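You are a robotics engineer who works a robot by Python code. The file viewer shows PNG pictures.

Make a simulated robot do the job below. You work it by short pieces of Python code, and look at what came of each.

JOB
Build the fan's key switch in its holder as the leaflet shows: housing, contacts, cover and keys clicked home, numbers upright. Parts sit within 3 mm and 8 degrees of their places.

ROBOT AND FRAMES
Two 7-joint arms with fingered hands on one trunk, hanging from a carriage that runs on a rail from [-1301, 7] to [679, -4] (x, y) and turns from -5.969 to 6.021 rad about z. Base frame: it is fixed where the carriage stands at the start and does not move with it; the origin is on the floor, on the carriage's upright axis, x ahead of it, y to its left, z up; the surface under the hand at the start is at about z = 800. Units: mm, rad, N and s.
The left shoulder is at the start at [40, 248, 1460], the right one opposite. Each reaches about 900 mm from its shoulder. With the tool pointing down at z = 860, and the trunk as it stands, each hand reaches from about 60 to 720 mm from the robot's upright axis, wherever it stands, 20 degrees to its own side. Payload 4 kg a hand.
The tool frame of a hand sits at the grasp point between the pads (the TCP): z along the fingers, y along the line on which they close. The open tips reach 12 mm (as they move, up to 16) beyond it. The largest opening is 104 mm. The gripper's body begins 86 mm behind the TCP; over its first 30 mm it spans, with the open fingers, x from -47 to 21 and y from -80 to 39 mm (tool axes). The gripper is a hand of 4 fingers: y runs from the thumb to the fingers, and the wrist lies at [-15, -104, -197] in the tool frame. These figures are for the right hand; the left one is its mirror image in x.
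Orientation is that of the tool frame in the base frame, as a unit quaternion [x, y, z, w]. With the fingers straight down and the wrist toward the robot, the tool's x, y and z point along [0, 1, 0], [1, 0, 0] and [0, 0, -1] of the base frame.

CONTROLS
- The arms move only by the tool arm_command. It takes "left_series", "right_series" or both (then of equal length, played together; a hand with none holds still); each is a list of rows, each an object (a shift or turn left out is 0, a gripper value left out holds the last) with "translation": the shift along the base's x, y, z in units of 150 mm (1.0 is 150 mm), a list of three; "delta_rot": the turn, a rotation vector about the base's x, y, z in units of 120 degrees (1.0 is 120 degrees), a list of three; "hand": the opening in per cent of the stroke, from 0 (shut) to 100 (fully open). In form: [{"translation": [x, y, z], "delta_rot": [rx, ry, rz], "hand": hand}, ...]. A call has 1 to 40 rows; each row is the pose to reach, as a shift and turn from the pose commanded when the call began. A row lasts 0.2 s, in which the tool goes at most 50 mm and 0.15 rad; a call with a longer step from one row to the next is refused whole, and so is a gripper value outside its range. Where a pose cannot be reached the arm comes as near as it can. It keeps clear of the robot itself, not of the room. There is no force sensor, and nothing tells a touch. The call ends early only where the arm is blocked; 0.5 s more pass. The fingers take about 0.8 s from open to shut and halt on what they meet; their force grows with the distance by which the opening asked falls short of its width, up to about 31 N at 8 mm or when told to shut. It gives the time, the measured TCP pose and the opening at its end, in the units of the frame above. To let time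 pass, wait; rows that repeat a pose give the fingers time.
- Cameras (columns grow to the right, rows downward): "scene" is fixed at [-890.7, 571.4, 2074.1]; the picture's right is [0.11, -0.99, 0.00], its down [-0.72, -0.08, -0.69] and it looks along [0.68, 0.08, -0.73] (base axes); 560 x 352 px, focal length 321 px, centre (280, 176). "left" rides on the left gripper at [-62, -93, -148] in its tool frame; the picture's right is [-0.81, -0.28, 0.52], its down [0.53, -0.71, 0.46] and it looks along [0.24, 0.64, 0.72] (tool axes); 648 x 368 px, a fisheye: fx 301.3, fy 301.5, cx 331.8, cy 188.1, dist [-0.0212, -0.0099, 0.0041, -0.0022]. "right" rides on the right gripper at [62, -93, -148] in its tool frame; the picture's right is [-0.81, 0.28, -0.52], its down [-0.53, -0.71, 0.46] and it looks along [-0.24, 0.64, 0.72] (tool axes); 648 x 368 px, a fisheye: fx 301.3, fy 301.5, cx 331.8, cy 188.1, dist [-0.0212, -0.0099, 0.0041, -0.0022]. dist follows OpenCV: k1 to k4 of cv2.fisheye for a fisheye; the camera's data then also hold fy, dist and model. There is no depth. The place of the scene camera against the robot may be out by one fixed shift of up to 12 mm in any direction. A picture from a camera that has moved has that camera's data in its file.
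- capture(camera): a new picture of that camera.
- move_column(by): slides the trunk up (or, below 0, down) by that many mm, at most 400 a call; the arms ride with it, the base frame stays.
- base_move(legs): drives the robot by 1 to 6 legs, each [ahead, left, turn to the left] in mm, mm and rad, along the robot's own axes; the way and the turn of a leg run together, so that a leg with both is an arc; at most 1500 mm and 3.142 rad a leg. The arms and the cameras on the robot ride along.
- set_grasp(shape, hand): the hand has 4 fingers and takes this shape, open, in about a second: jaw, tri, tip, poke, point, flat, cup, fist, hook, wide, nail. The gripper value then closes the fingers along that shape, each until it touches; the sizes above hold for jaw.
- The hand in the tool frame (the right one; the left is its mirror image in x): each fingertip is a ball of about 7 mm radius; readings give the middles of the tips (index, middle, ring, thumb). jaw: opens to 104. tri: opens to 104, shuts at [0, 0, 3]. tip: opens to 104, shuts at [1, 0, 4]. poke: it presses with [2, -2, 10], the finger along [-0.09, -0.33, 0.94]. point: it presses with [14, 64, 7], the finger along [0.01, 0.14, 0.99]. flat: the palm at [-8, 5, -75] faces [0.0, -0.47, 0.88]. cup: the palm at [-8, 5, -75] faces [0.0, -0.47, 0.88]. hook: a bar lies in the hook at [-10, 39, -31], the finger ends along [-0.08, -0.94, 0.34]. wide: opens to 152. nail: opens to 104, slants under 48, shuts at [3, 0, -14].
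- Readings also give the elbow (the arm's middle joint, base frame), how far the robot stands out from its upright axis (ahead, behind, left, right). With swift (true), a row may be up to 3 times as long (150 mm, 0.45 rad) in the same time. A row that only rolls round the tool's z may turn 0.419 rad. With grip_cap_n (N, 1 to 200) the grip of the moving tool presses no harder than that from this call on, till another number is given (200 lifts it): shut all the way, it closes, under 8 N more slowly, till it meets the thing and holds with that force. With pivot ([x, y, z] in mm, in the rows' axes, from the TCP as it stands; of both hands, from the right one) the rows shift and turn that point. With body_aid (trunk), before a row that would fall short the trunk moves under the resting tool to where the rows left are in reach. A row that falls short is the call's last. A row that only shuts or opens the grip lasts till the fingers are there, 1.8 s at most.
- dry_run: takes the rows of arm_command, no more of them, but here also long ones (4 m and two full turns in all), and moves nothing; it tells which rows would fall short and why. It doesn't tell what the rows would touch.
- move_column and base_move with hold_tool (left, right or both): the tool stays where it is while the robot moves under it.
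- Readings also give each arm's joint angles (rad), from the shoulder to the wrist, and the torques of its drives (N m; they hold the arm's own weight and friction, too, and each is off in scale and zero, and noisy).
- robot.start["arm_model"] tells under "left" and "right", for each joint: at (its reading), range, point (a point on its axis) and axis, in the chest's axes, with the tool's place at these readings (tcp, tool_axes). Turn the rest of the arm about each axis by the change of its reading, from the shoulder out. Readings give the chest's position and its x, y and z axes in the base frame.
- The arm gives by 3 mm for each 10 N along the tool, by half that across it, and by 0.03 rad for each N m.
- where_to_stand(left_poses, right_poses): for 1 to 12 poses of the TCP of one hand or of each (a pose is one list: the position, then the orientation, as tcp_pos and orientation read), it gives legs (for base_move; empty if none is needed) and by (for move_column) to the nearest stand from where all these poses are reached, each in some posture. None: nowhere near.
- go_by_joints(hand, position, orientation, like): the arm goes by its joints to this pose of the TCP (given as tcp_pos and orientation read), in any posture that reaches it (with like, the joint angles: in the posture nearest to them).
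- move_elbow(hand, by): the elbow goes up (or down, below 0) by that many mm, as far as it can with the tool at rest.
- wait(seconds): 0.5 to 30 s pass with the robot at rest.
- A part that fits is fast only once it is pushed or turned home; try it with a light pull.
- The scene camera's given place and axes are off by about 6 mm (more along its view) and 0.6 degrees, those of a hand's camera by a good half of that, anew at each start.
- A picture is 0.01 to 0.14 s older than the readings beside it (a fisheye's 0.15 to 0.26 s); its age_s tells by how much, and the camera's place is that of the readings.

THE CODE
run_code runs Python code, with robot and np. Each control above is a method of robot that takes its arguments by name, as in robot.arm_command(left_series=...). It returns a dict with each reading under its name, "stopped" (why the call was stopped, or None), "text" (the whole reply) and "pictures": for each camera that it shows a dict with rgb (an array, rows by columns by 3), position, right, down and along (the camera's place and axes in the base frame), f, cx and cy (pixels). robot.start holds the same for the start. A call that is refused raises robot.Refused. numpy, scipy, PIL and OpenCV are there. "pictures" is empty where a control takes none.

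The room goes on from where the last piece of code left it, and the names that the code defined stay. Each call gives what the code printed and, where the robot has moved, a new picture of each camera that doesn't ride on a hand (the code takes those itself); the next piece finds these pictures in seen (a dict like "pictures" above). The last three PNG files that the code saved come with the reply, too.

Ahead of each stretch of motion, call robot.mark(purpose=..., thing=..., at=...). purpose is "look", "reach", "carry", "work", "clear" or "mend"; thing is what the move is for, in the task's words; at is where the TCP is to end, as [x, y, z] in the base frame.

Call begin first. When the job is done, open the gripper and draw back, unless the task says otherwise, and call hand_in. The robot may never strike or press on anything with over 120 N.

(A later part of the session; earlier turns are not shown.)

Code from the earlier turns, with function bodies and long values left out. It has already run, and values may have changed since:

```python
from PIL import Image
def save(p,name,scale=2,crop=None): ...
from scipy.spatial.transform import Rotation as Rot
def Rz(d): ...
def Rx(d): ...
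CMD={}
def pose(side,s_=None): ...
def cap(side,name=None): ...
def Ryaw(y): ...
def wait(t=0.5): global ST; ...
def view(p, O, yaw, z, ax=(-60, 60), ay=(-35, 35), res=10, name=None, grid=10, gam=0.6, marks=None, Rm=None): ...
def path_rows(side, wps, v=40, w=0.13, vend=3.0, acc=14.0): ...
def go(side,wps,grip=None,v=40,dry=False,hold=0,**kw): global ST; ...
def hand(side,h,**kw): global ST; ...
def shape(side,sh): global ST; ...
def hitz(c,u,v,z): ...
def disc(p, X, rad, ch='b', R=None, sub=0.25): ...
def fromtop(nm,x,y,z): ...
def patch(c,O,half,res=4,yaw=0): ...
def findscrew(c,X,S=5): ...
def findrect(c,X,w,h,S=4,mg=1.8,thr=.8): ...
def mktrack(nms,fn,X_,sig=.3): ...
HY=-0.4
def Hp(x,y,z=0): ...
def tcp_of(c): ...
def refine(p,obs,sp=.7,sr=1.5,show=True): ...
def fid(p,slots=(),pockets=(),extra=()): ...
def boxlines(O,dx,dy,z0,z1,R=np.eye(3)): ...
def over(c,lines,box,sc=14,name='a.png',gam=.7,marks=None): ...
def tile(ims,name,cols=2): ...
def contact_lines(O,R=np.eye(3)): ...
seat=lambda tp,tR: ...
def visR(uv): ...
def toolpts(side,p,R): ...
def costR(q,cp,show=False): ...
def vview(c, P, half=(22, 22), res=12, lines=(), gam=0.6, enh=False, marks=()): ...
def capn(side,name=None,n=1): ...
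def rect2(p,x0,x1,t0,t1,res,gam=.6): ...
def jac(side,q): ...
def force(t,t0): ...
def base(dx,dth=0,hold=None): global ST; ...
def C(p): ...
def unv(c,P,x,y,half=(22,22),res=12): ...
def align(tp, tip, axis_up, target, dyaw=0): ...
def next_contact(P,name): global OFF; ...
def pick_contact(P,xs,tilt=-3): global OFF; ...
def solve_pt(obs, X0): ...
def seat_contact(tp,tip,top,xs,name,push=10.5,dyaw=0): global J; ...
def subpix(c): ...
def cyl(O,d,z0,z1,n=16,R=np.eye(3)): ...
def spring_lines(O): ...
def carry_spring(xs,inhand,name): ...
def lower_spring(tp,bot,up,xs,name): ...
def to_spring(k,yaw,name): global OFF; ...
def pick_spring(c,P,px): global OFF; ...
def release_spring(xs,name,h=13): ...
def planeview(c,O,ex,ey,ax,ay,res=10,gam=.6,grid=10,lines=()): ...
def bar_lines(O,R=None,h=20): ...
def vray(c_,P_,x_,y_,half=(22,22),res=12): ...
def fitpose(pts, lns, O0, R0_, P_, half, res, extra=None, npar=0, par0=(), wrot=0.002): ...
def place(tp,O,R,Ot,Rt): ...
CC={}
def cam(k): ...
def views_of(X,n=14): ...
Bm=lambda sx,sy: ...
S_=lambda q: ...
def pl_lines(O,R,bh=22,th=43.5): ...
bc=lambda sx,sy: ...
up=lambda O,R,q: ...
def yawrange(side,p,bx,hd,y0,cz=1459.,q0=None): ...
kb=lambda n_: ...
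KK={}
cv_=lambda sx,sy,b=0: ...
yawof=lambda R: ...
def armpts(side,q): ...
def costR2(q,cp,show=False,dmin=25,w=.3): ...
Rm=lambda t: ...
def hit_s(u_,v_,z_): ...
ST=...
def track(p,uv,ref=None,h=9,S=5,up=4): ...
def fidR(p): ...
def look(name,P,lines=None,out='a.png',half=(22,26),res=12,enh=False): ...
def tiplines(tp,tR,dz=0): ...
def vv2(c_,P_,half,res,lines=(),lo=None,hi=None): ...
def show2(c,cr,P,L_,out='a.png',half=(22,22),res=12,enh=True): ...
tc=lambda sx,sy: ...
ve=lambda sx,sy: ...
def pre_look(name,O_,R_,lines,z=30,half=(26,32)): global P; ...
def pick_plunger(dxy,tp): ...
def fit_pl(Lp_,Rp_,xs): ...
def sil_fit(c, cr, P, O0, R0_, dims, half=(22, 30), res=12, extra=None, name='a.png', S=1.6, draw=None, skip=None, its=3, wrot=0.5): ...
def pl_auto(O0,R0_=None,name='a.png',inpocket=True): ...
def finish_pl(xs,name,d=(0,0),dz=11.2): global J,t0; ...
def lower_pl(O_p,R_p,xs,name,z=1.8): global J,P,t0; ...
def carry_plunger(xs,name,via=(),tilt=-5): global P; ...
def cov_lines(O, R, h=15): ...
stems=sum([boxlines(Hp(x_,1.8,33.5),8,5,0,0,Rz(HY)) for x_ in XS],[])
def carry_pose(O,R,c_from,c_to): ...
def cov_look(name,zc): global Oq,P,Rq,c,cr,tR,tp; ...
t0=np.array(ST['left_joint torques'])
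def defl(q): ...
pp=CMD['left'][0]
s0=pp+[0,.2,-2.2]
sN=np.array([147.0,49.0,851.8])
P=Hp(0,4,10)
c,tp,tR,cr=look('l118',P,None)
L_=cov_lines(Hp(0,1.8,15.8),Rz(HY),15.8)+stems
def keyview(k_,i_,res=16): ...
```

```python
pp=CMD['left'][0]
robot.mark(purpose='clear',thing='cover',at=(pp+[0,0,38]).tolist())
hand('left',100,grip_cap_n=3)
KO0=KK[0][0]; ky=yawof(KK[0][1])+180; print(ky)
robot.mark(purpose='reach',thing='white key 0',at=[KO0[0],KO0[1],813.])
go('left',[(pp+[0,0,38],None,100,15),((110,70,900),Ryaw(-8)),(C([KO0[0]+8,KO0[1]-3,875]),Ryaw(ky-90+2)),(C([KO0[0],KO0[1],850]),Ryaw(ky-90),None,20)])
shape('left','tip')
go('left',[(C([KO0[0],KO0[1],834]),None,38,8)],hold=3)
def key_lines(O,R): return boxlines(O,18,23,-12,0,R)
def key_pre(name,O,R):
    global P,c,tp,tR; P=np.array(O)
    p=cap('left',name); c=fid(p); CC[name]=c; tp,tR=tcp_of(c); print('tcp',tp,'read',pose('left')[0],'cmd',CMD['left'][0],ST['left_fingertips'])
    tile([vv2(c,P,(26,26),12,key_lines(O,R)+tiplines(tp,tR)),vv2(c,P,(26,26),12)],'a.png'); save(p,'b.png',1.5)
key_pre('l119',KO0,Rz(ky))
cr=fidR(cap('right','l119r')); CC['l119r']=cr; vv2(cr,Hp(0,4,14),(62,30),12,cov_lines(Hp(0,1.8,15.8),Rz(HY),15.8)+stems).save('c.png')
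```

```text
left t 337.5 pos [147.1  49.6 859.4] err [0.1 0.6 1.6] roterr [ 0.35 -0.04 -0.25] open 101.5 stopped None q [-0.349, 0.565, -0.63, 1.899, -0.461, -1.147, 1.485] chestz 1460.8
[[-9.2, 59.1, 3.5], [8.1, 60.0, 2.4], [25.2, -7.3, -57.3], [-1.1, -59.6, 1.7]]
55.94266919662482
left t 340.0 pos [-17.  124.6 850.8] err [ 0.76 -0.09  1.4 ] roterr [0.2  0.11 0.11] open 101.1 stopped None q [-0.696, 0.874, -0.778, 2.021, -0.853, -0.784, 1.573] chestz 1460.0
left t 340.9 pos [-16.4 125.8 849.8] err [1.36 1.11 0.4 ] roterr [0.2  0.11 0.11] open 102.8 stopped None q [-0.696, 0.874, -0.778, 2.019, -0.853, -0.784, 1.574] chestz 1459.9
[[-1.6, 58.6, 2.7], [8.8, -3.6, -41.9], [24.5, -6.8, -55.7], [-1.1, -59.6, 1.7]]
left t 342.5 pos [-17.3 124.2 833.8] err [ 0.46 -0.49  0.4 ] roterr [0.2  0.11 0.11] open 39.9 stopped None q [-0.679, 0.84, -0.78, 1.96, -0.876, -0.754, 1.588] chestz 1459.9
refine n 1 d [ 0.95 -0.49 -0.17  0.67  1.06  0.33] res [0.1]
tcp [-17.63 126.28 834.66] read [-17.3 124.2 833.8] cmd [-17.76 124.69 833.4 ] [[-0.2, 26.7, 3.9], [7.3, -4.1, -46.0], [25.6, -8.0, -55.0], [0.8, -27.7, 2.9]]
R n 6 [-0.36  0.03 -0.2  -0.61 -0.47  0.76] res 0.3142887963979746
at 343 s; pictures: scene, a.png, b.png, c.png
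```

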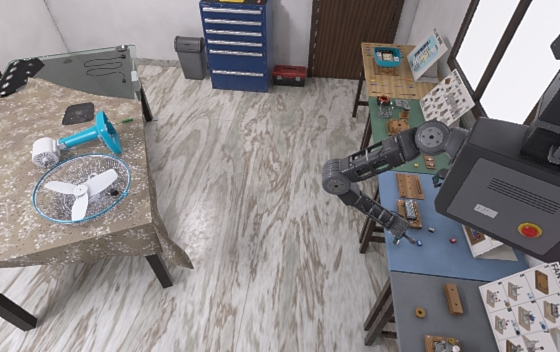

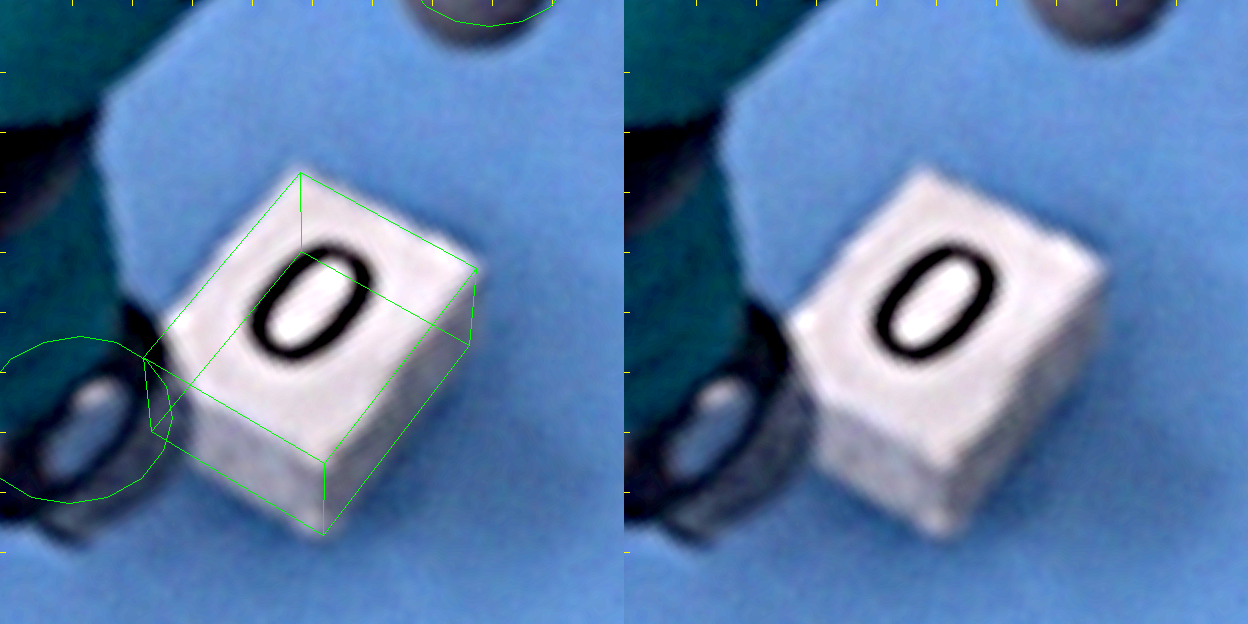

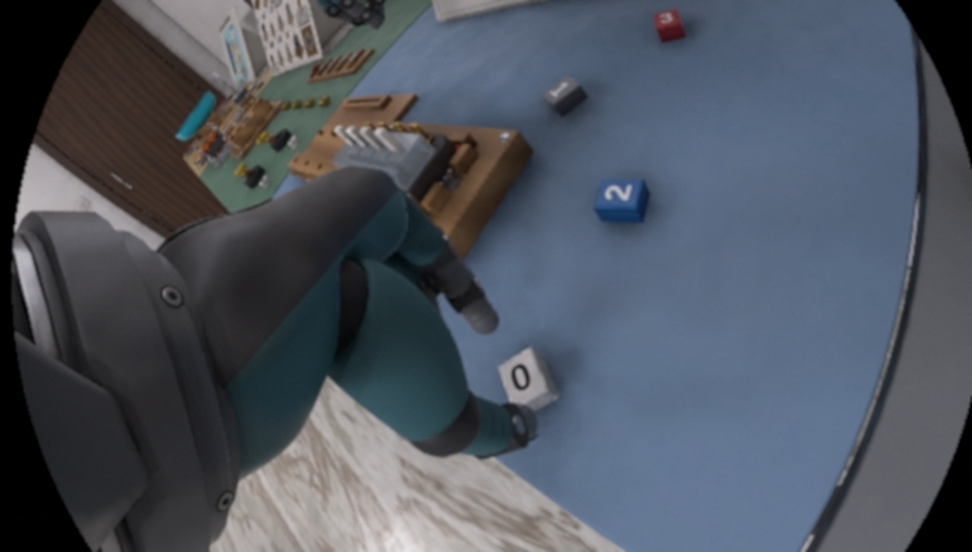

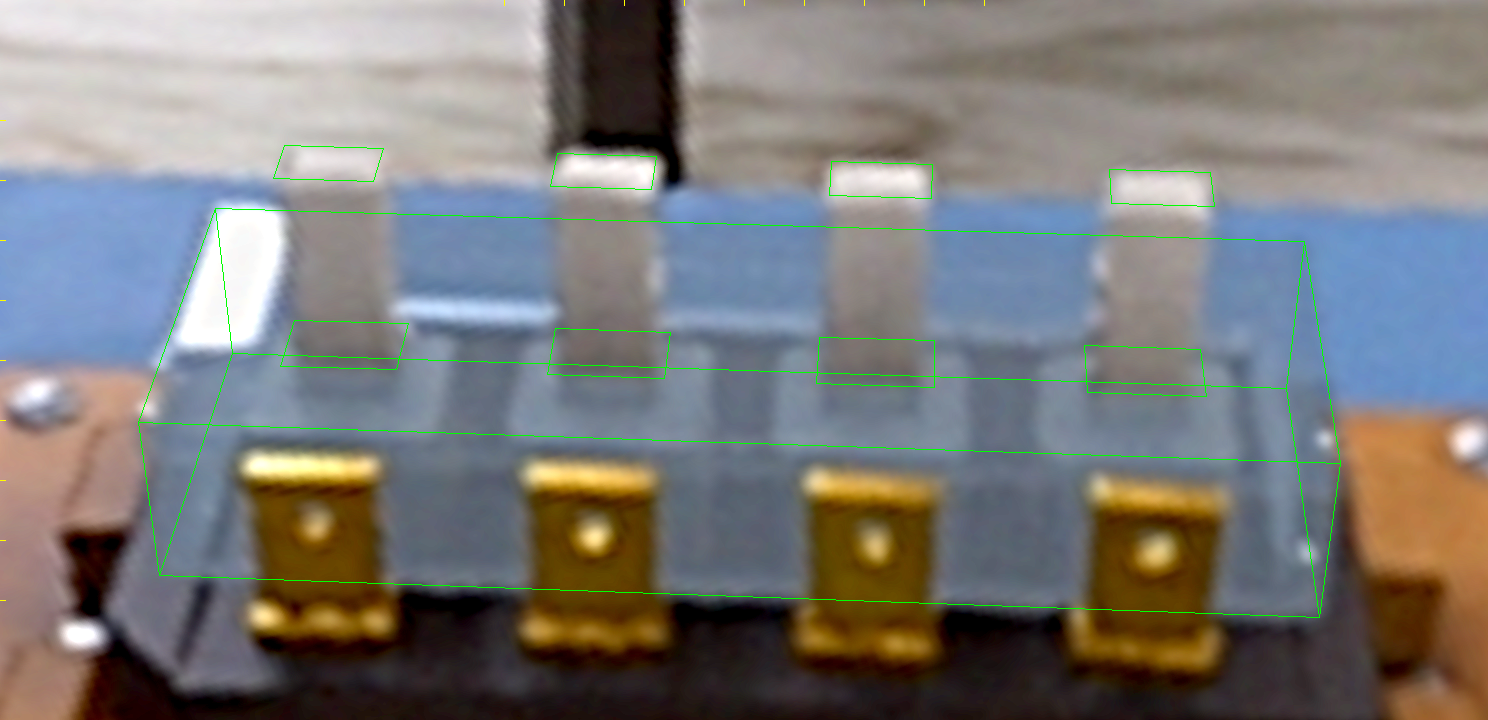

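```python
SX={33:32.8,11:10.9,-11:-10.9,-33:-32.6}
def pick_key(d,dz,R=None):
    pg=CMD['left'][0]+[d[0],d[1],dz]
    go('left',[(pg+[0,0,14],R,36,6),(pg,None,36,6)],hold=1,grip=0,grip_cap_n=4); print(ST['left_fingertips'])
def carry_key(xs,name,via=(),tilt=-3):
    global P,c,tp,tR,cr
    T_=Hp(SX[xs],1.8); robot.mark(purpose='carry',thing='key',at=[T_[0],T_[1],881])
    pp,R_=CMD['left']; Rt=Rx(tilt)@Ryaw(-89.8)
    go('left',[(pp+[0,0,15],None,0,10),(np.r_[pp[:2]+.1*(T_[:2]-pp[:2]),880],None)]+list(via)+[(np.array([T_[0]-10,T_[1]-1.4,912]),Rt),(np.array([T_[0]-.3,T_[1]-1.4,903]),None),(np.array([T_[0]-.3,T_[1]-1.4,892]),None,0,6)],hold=4,grip_cap_n=8); print(ST['left_fingertips'])
    P=Hp(xs,1.8,41)
    c,tp,tR,cr=look(name,P,key_lines(Hp(SX[xs],1.8,49.5),Rz(HY))+boxlines(Hp(SX[xs],1.8,33.5),8,5,-10,0,Rz(HY)),half=(24,26))
pick_key((-.2,-.4),-21.4)
carry_key(33,'l120',via=[((90,85,912),Ryaw(-62))])
```

```text
left t 345.1 pos [-17.7 124.7 811.4] err [ 0.26  0.41 -0.6 ] roterr [0.26 0.01 0.11] open 22.2 stopped None q [-0.642, 0.801, -0.801, 1.878, -0.908, -0.723, 1.621] chestz 1459.7
[[-0.8, 17.0, 3.9], [8.3, -3.2, -52.1], [25.3, -6.5, -60.1], [-0.3, -18.3, 3.8]]
left t 349.1 pos [182.3  45.8 892.9] err [0.49 1.23 0.9 ] roterr [-0.21 -0.12 -0.08] open 18.3 stopped None q [0.827, 1.148, -1.836, 1.794, 1.424, -0.098, -0.595] chestz 1460.1
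[[-0.6, 16.3, 3.6], [8.3, -1.4, -58.6], [25.1, -4.2, -65.4], [-0.3, -18.3, 3.8]]
refine n 3 d [ 0.77  0.88  0.28 -0.49  0.8   0.51] res [0.06 0.09 0.1 ]
tcp [182.5   46.05 892.92] [-0.26 -0.13 -0.01] cmd [181.81  44.57 892.  ]
R n 6 [-0.41  0.08 -0.12 -0.3  -0.37  0.61] res 0.17669547179170308
at 349 s; pictures: scene, a.png
```

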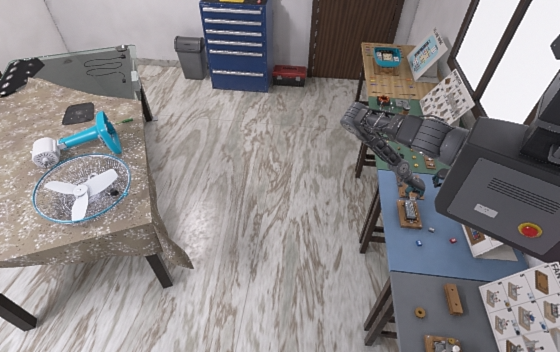

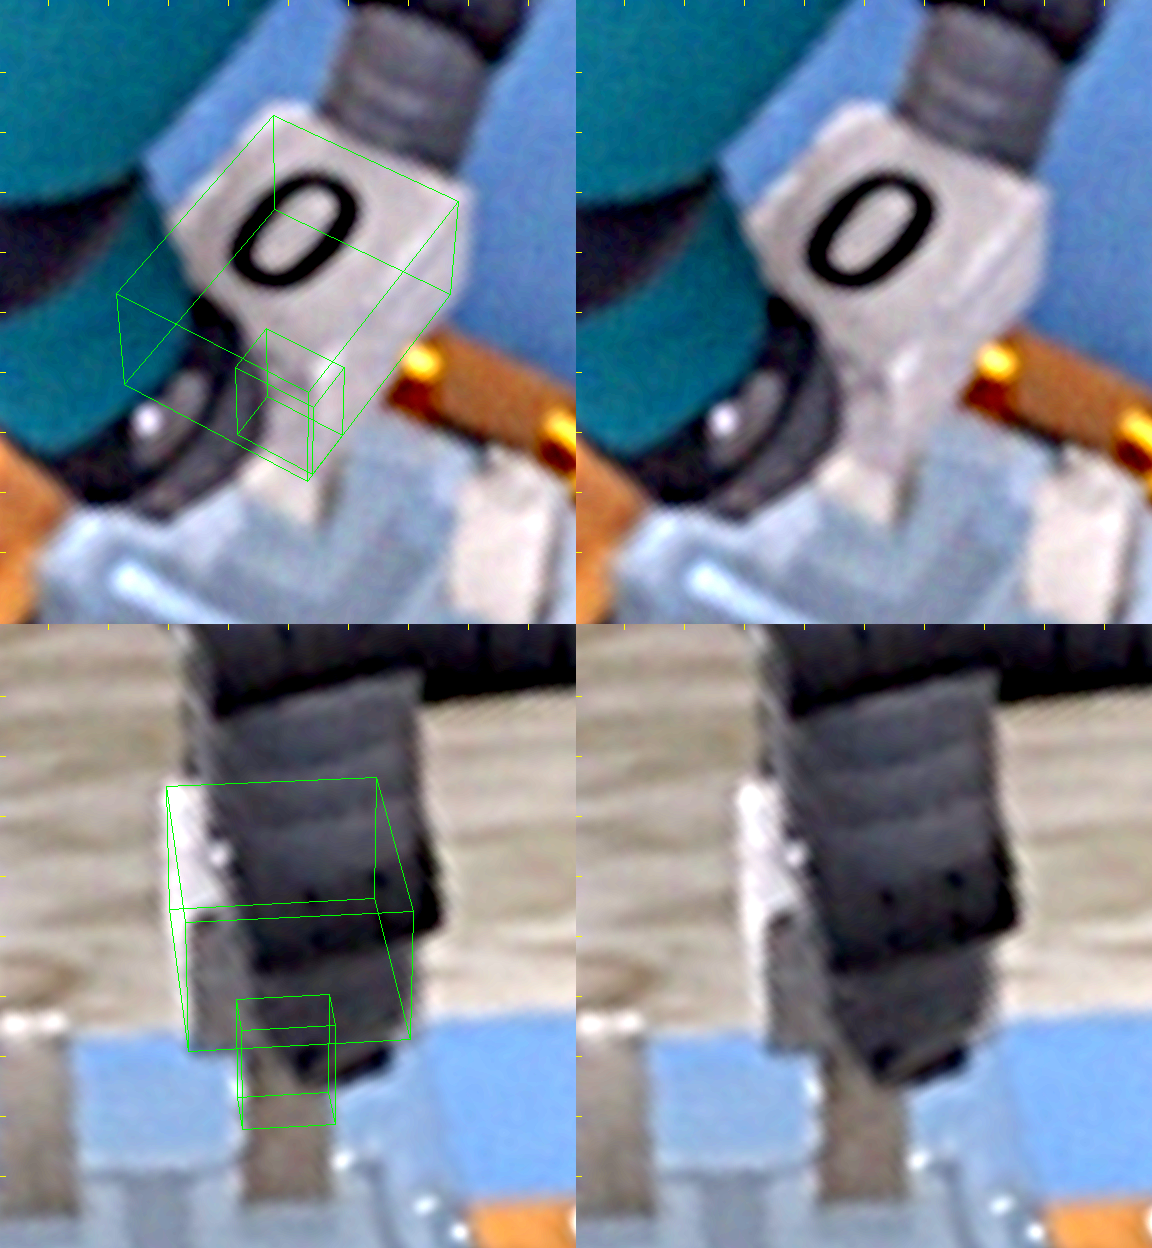

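```python
kt=lambda sx,sy,m=0.:(sx*(9+m),sy*(11.5+m),0); kbm=lambda sx,sy,m=0.:(sx*(9+m),sy*(11.5+m),-12-m)
def fit_key(pts,lns,xs,wr=.15):
    pin=tp+tR@np.mean(np.array(ST['left_fingertips'])[[0,3]],0)
    O,R,_=fitpose(pts,lns,Hp(xs,1.8,50),Rz(HY),P,(24,26),12,wrot=wr*10)
    print('socket mouth vs stem',O+R@[0,0,-12]-Hp(SX[xs],1.8,33.5),'pinch',R.T@(pin-O))
    show2(c,cr,P,key_lines(O,R)+boxlines(O,8,5,-12,-12,R)+boxlines(Hp(SX[xs],1.8,33.5),8,5,-10,0,Rz(HY)),'a.png',(24,26),12); return O,R
O_k,R_k=fit_key([(c,278,100,kt(1,-1,.4)),(c,470,187,kt(-1,-1,.4)),(c,318,378,kt(-1,1)),(c,295,230,(0,0,0)),(c,462,283,kbm(-1,-1,.3)),(cr,166,159,kt(-1,1,.3)),(cr,187,291,kt(-1,-1)),(cr,192,426,kbm(-1,-1))],
 [(cr,416,395,kt(1,-1),kbm(1,-1)),(c,400,350,kbm(-1,-1,.3),kbm(-1,1,.3)),(c,190,195,kt(1,-1,.4),kt(1,1,.4))],33)
```

```text
O [182.19  45.06 892.59] rot [-0.21 -0.38 -0.34] par [] res [ 0.2 -0.2  0.3  0.  -0.1  0.   0.3  0.1  0.  -0.1  0.1 -0.1  0.3  0.   0.1 -0.2  0.   0.1  0.  -0.2 -0.3 -0.1  0.   0.1  0.1 -0.5  0.1]
socket mouth vs stem [ 0.16 -0.95  4.89] pinch [-0.16  1.78 -3.41]
at 349 s; pictures: a.png
```

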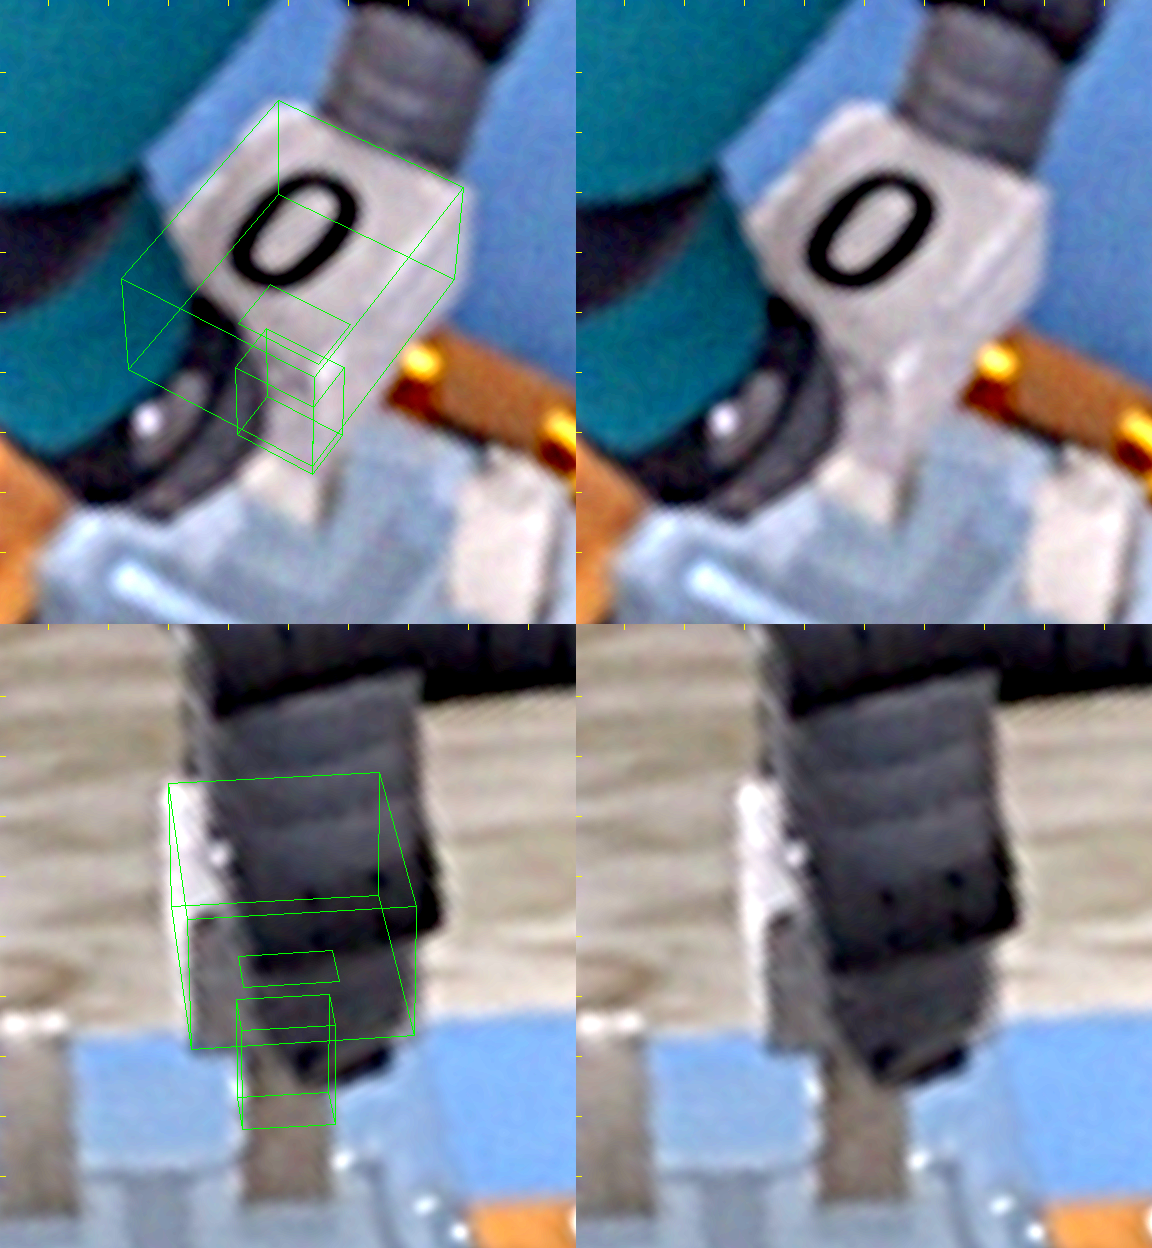

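```python
def lower_key(O,R,xs,name,gap=1.2):
    global c,tp,tR,cr,P,KIN
    KIN=(O,R,c)
    pp,RR=place(tp,O,R,Hp(SX[xs],1.8,45.5+gap),Rz(HY)); print(pp-CMD['left'][0])
    go('left',[(pp+[0,0,2],RR,0,1.5),(pp,None,0,1.5)],hold=3)
    key_look(xs,name,45.5+gap)
def key_look(xs,name,z):
    global c,tp,tR,cr,P,O_k,R_k
    P=Hp(xs,1.8,z-8); c,tp,tR,cr=look(name,P,None,half=(24,26))
    O_k,R_k=carry_pose(KIN[0],KIN[1],KIN[2],c); print('by the hand: socket mouth vs stem',O_k+R_k@[0,0,-12]-Hp(SX[xs],1.8,33.5),np.degrees(Rot.from_matrix(R_k).as_rotvec()))
    show2(c,cr,P,key_lines(Hp(SX[xs],1.8,z),Rz(HY))+boxlines(Hp(SX[xs],1.8,33.5),8,5,-17,0,Rz(HY)),'a.png',(24,26),12)
lower_key(O_k,R_k,33,'l121')
```

```text
[-0.07  0.91 -3.69]
left t 350.4 pos [182.   47.1 889.5] err [0.26 1.62 1.19] roterr [ 0.15 -0.39  0.09] open 18.3 stopped None q [0.815, 1.143, -1.826, 1.787, 1.391, -0.105, -0.565] chestz 1460.1
refine n 3 d [ 1.45  1.2   0.47 -0.7   0.92 -0.02] res [0.17 0.09 0.07]
tcp [182.41  46.8  889.61] [ 0.07 -0.39  0.01] cmd [181.74  45.48 888.31]
R n 6 [-0.41  0.1  -0.16 -0.39 -0.34  0.54] res 0.1253412393643316
by the hand: socket mouth vs stem [ 0.03 -0.1   1.56] [ 0.32 -0.26 -0.38]
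at 350 s; pictures: scene, a.png
```

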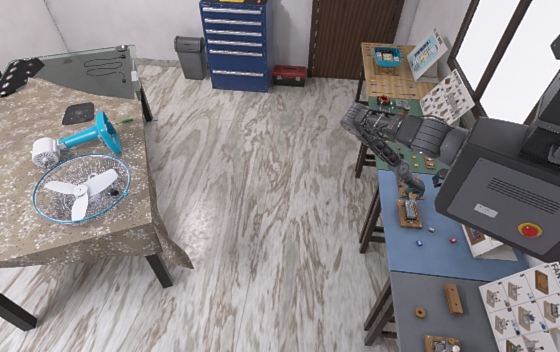

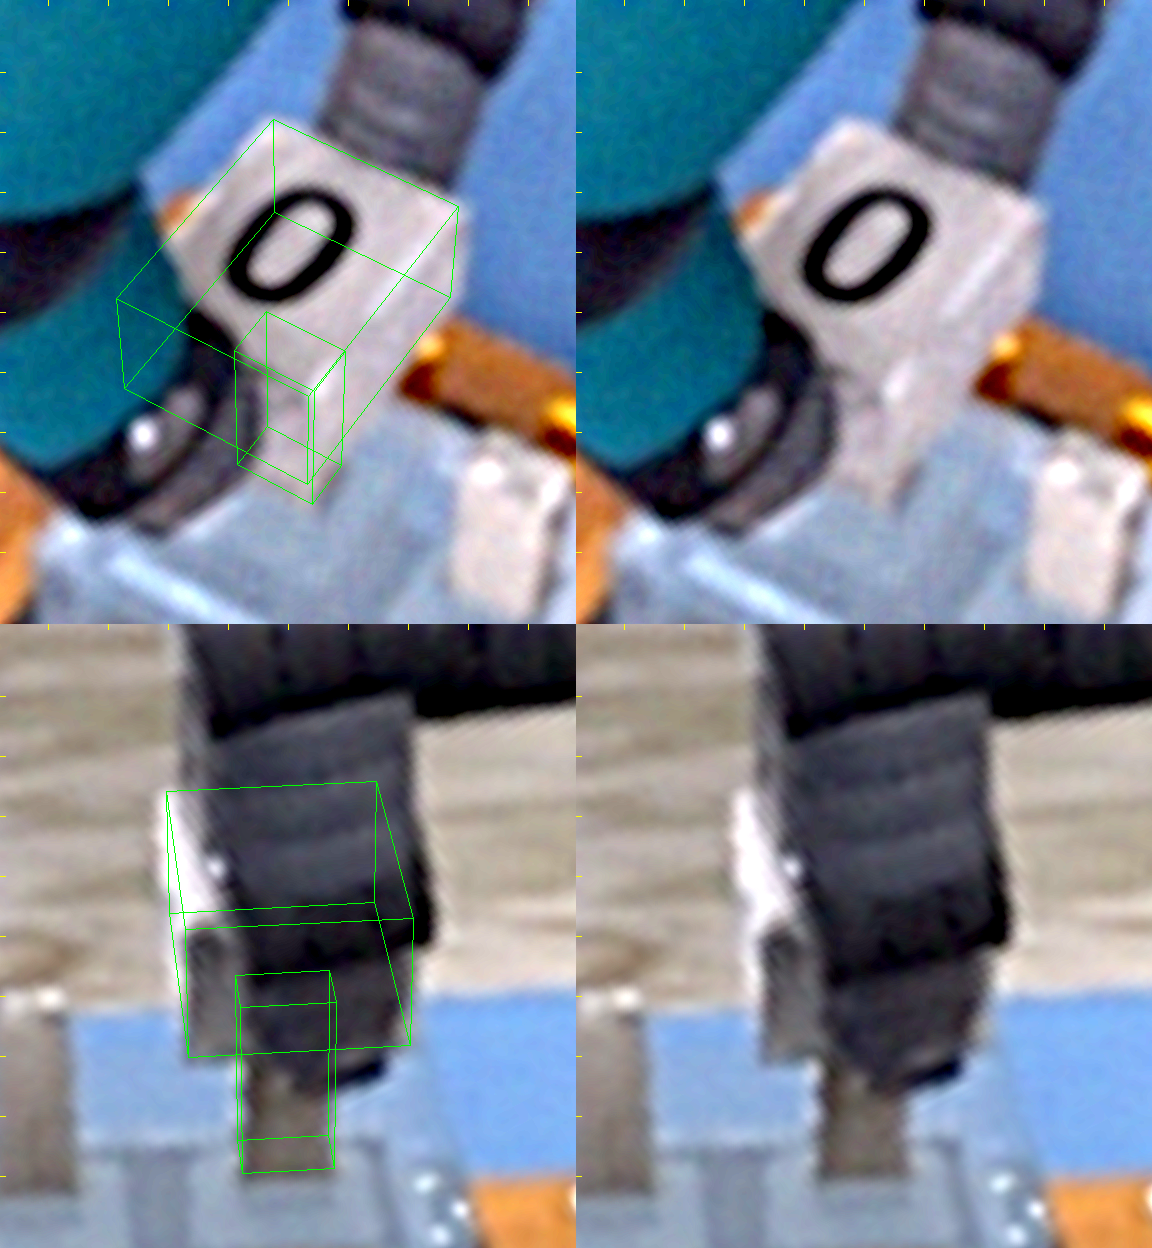

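```python
t0=np.array(ST['left_joint torques']); J=jac('left',ST['left_joint angles']); pp=CMD['left'][0]
go('left',[(pp+[.1,.15,-6],None,0,1.5)],hold=2); print(force(ST['left_joint torques'],t0))
key_look(33,'l122',41)
tile([vv2(CC[k_],Hp(22,1.8,22),(30,26),12,pl_lines(Hp(32.8,1.8,-10),Rz(HY))) for k_ in ('l121r','l122r')],'b.png')
```

```text
left t 351.9 pos [182.7  47.8 883.6] err [0.86 2.17 1.29] roterr [ 0.15 -0.39  0.09] open 18.7 stopped None q [0.819, 1.129, -1.843, 1.768, 1.429, -0.091, -0.6] chestz 1460.1
[0.12 0.39 1.31]
refine n 3 d [-0.1   0.02 -0.3  -0.3  -0.27 -0.81] res [0.11 0.02 0.09]
tcp [182.03  47.37 883.33] [-0.   -0.43 -0.  ] cmd [181.84  45.63 882.31]
R n 6 [-0.45  0.06 -0.17 -0.42 -0.37  0.57] res 0.1368924381405634
by the hand: socket mouth vs stem [-0.34  0.46 -4.72] [ 0.25 -0.3  -0.39]
at 352 s; pictures: scene, a.png, b.png
```

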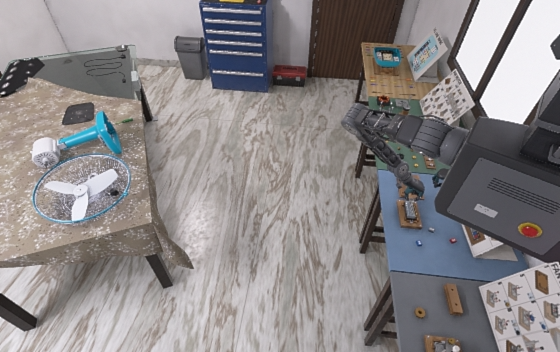

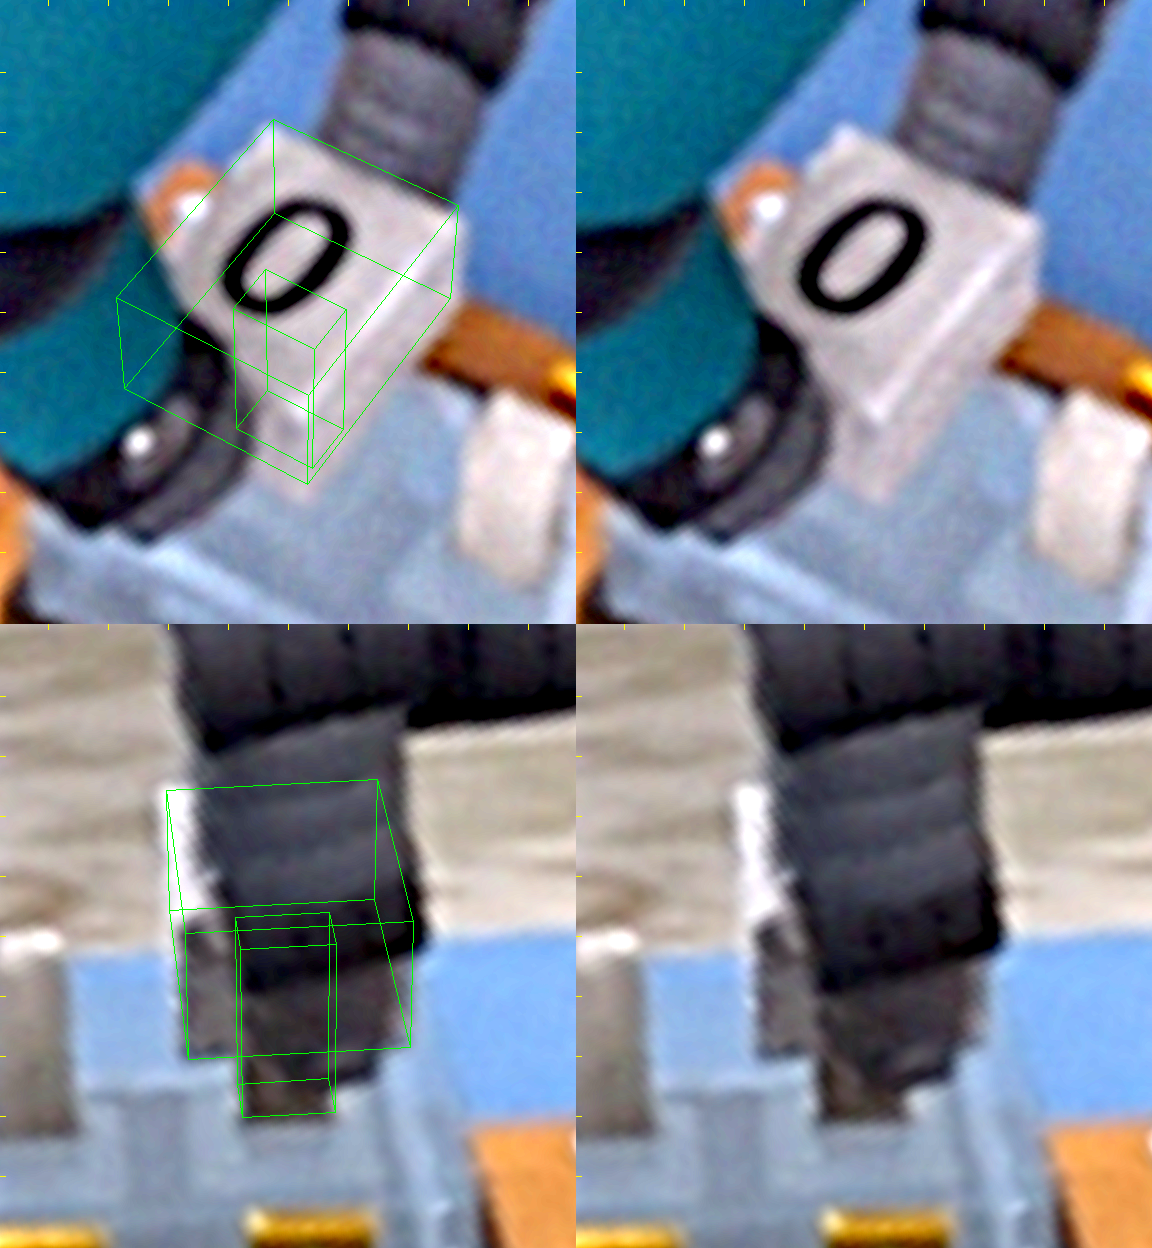

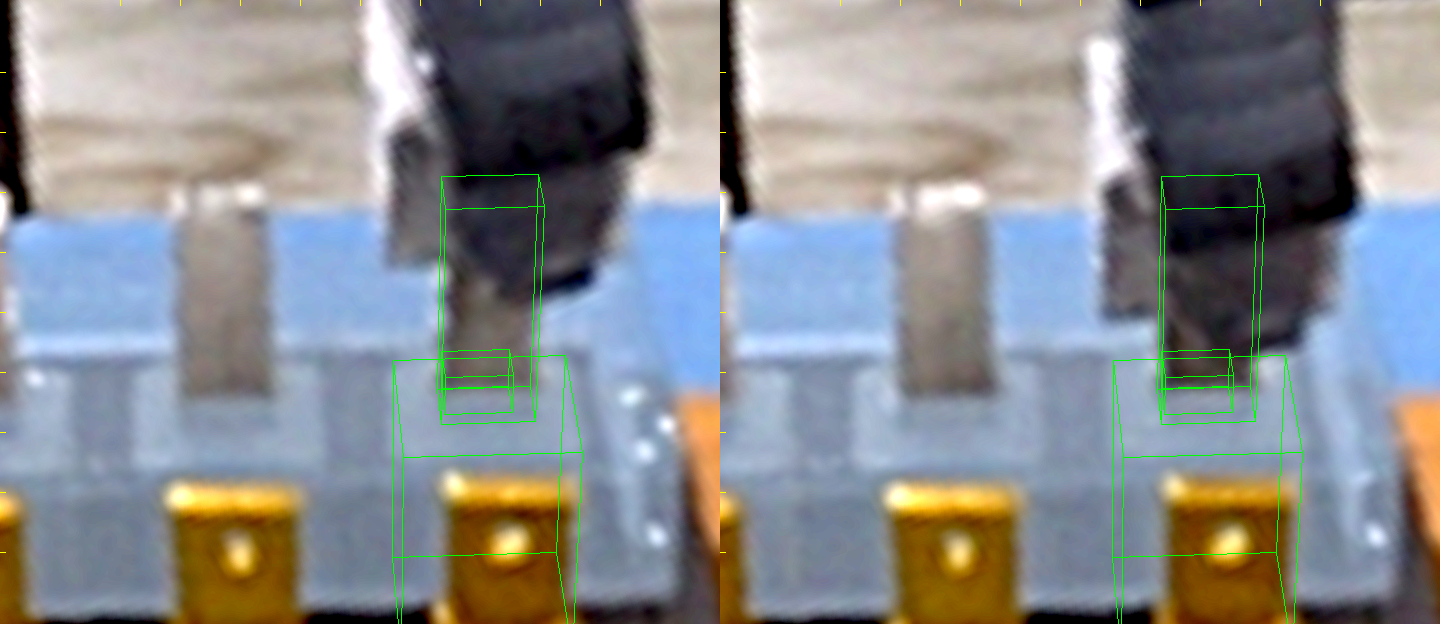

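```python
robot.mark(purpose='work',thing='white key 0',at=[182,47,877])
pp=CMD['left'][0]
go('left',[(pp+[.1,-.3,-3],None,0,2),(pp+[-.3,-.1,-7],None,0,2)],hold=2,grip_cap_n=14); print(force(ST['left_joint torques'],t0),ST['left_fingertips'])
key_look(33,'l123',36)
tile([vv2(CC[k_],Hp(22,1.8,22),(30,26),12,pl_lines(Hp(32.8,1.8,-10),Rz(HY))) for k_ in ('l122r','l123r')],'b.png')
```

```text
left t 353.2 pos [183.3  45.3 878.7] err [ 1.76 -0.23  3.39] roterr [-0.19 -0.39 -0.03] open 18.5 stopped None q [0.827, 1.115, -1.861, 1.752, 1.478, -0.077, -0.648] chestz 1460.2
[ 0.5  -0.27 -6.22] [[-0.6, 16.3, 3.6], [8.3, -1.4, -58.6], [24.7, -3.9, -66.5], [1.1, -17.0, 3.1]]
refine n 3 d [ 0.79  0.37 -1.02 -0.4   0.99  0.02] res [0.05 0.05 0.05]
tcp [183.25  46.38 879.23] [-0.12 -0.49  0.05] cmd [181.54  45.53 875.31]
R n 6 [-0.05  0.04  0.13 -0.4  -0.18  0.37] res 0.08864050951621039
by the hand: socket mouth vs stem [ 0.9  -0.56 -8.81] [ 0.14 -0.36 -0.34]
at 353 s; pictures: scene, a.png, b.png
```

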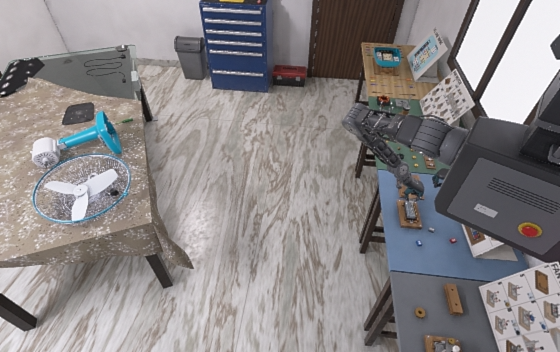

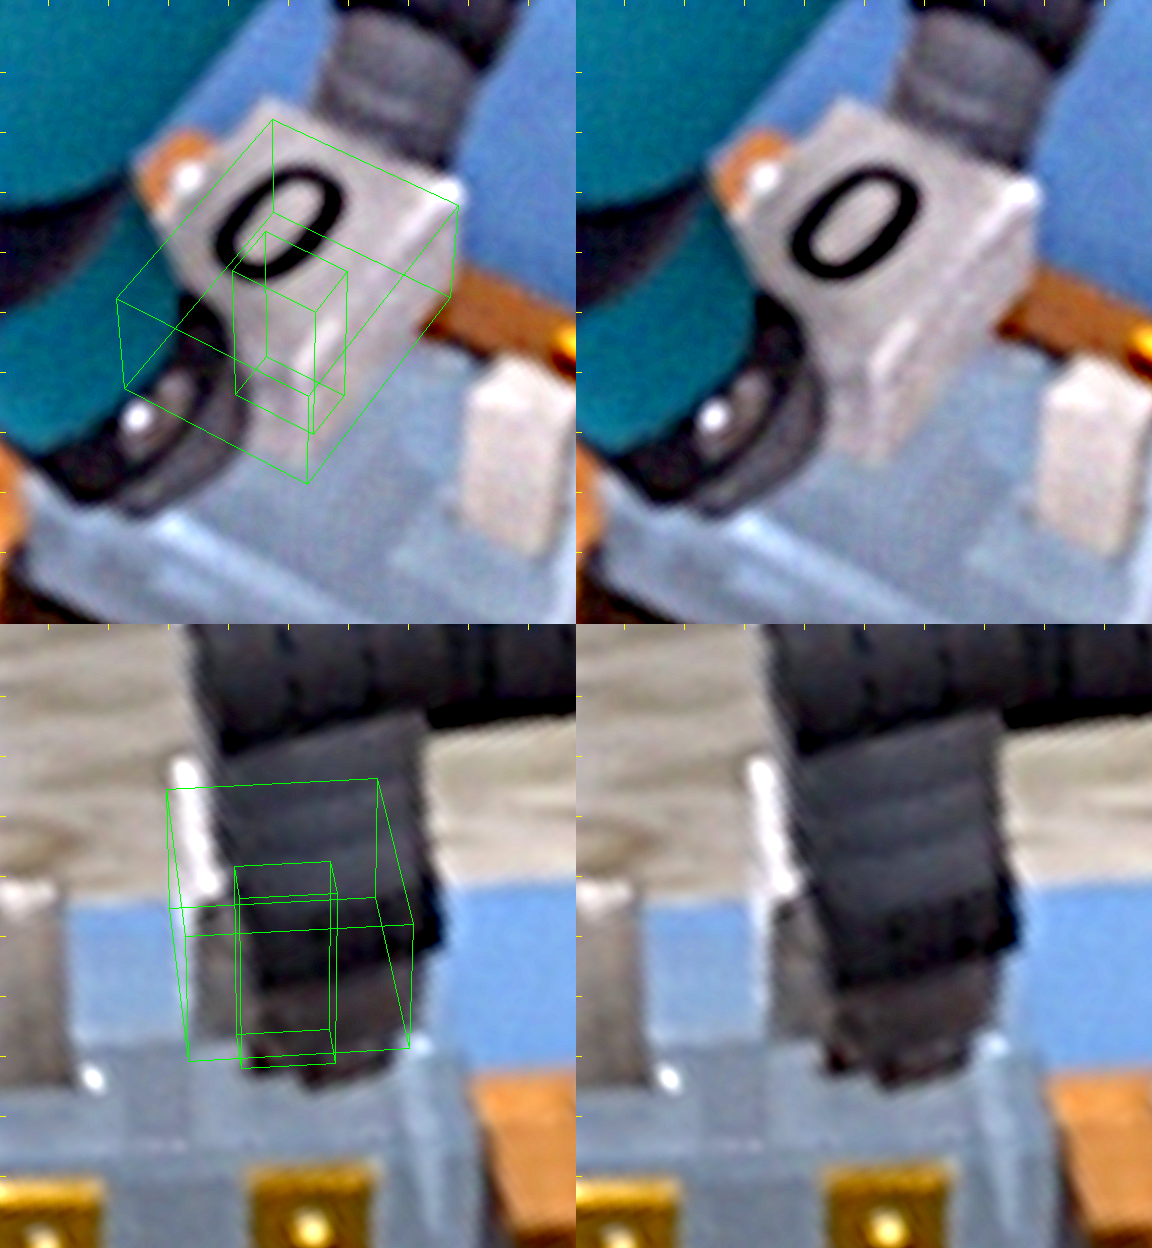

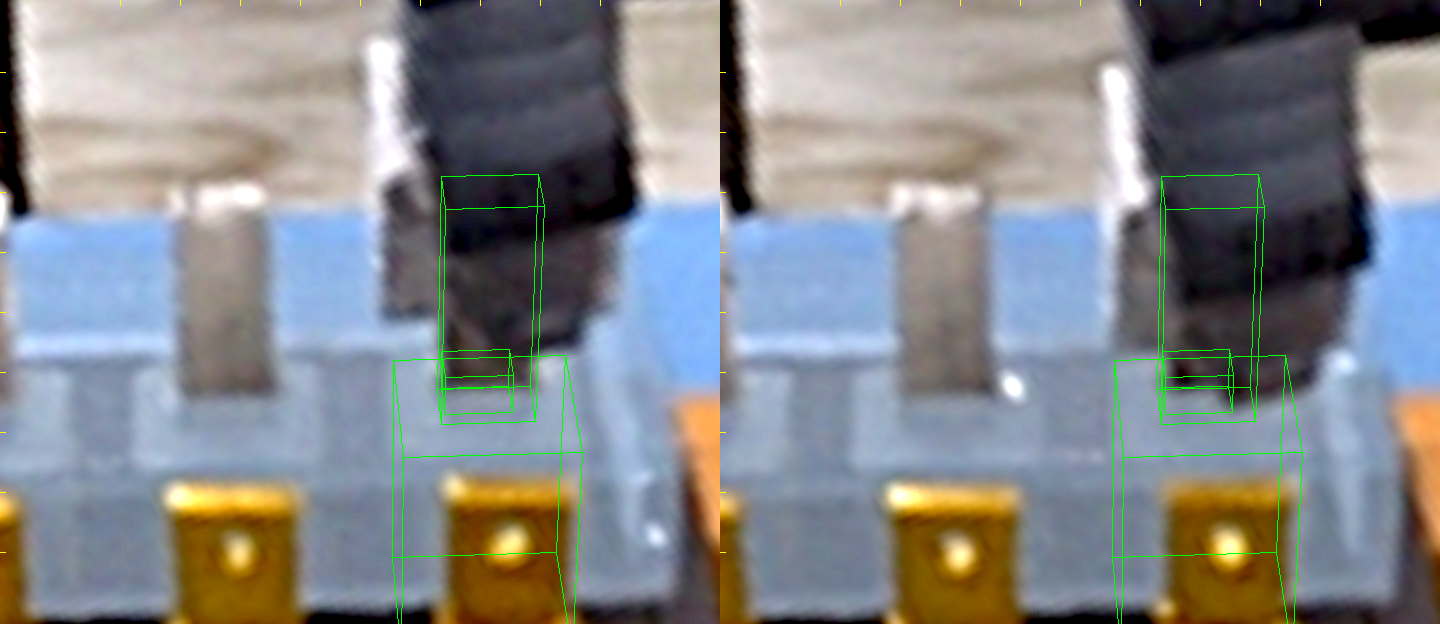

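```python
pp=CMD['left'][0]
go('left',[(pp+[-3.6,2.2,-7],None,0,2)],hold=2,grip_cap_n=16); print(force(ST['left_joint torques'],t0),ST['left_fingertips'])
key_look(33,'l124',38.3); Image.open('a.png').save('b.png')
sN=np.array([181.8,45.4,877.3])
go('left',[(sN,None,0,4)],hold=1); print(force(ST['left_joint torques'],t0))
```

```text
left t 354.7 pos [181.5  46.1 876.5] err [ 3.56 -1.63  8.19] roterr [-0.31 -0.73  0.1 ] open 20.5 stopped None q [0.805, 1.117, -1.843, 1.749, 1.499, -0.07, -0.677] chestz 1458.5
[  0.44  -1.26 -20.62] [[-0.6, 16.3, 3.6], [8.3, -1.4, -58.6], [24.7, -3.9, -66.5], [1.3, -16.0, 1.5]]
refine n 3 d [ 0.33 -0.87 -0.29  0.88  0.57  0.09] res [0.05 0.01 0.09]
tcp [181.99  47.23 877.37] [-0.44 -0.69  0.09] cmd [177.94  47.73 868.31]
R n 6 [ 0.47  0.07  0.64 -0.25  0.44  0.12] res 0.11595261973819504
by the hand: socket mouth vs stem [ -0.32   0.22 -10.66] [-0.19 -0.56 -0.3 ]
left t 355.6 pos [182.1  46.6 878.6] err [0.3 1.2 1.3] roterr [-0.08 -0.39  0.09] open 20.1 stopped None q [0.808, 1.121, -1.838, 1.754, 1.485, -0.086, -0.66] chestz 1460.1
[ 0.4  -0.16 -3.88]
at 356 s; pictures: scene, a.png, b.png
```

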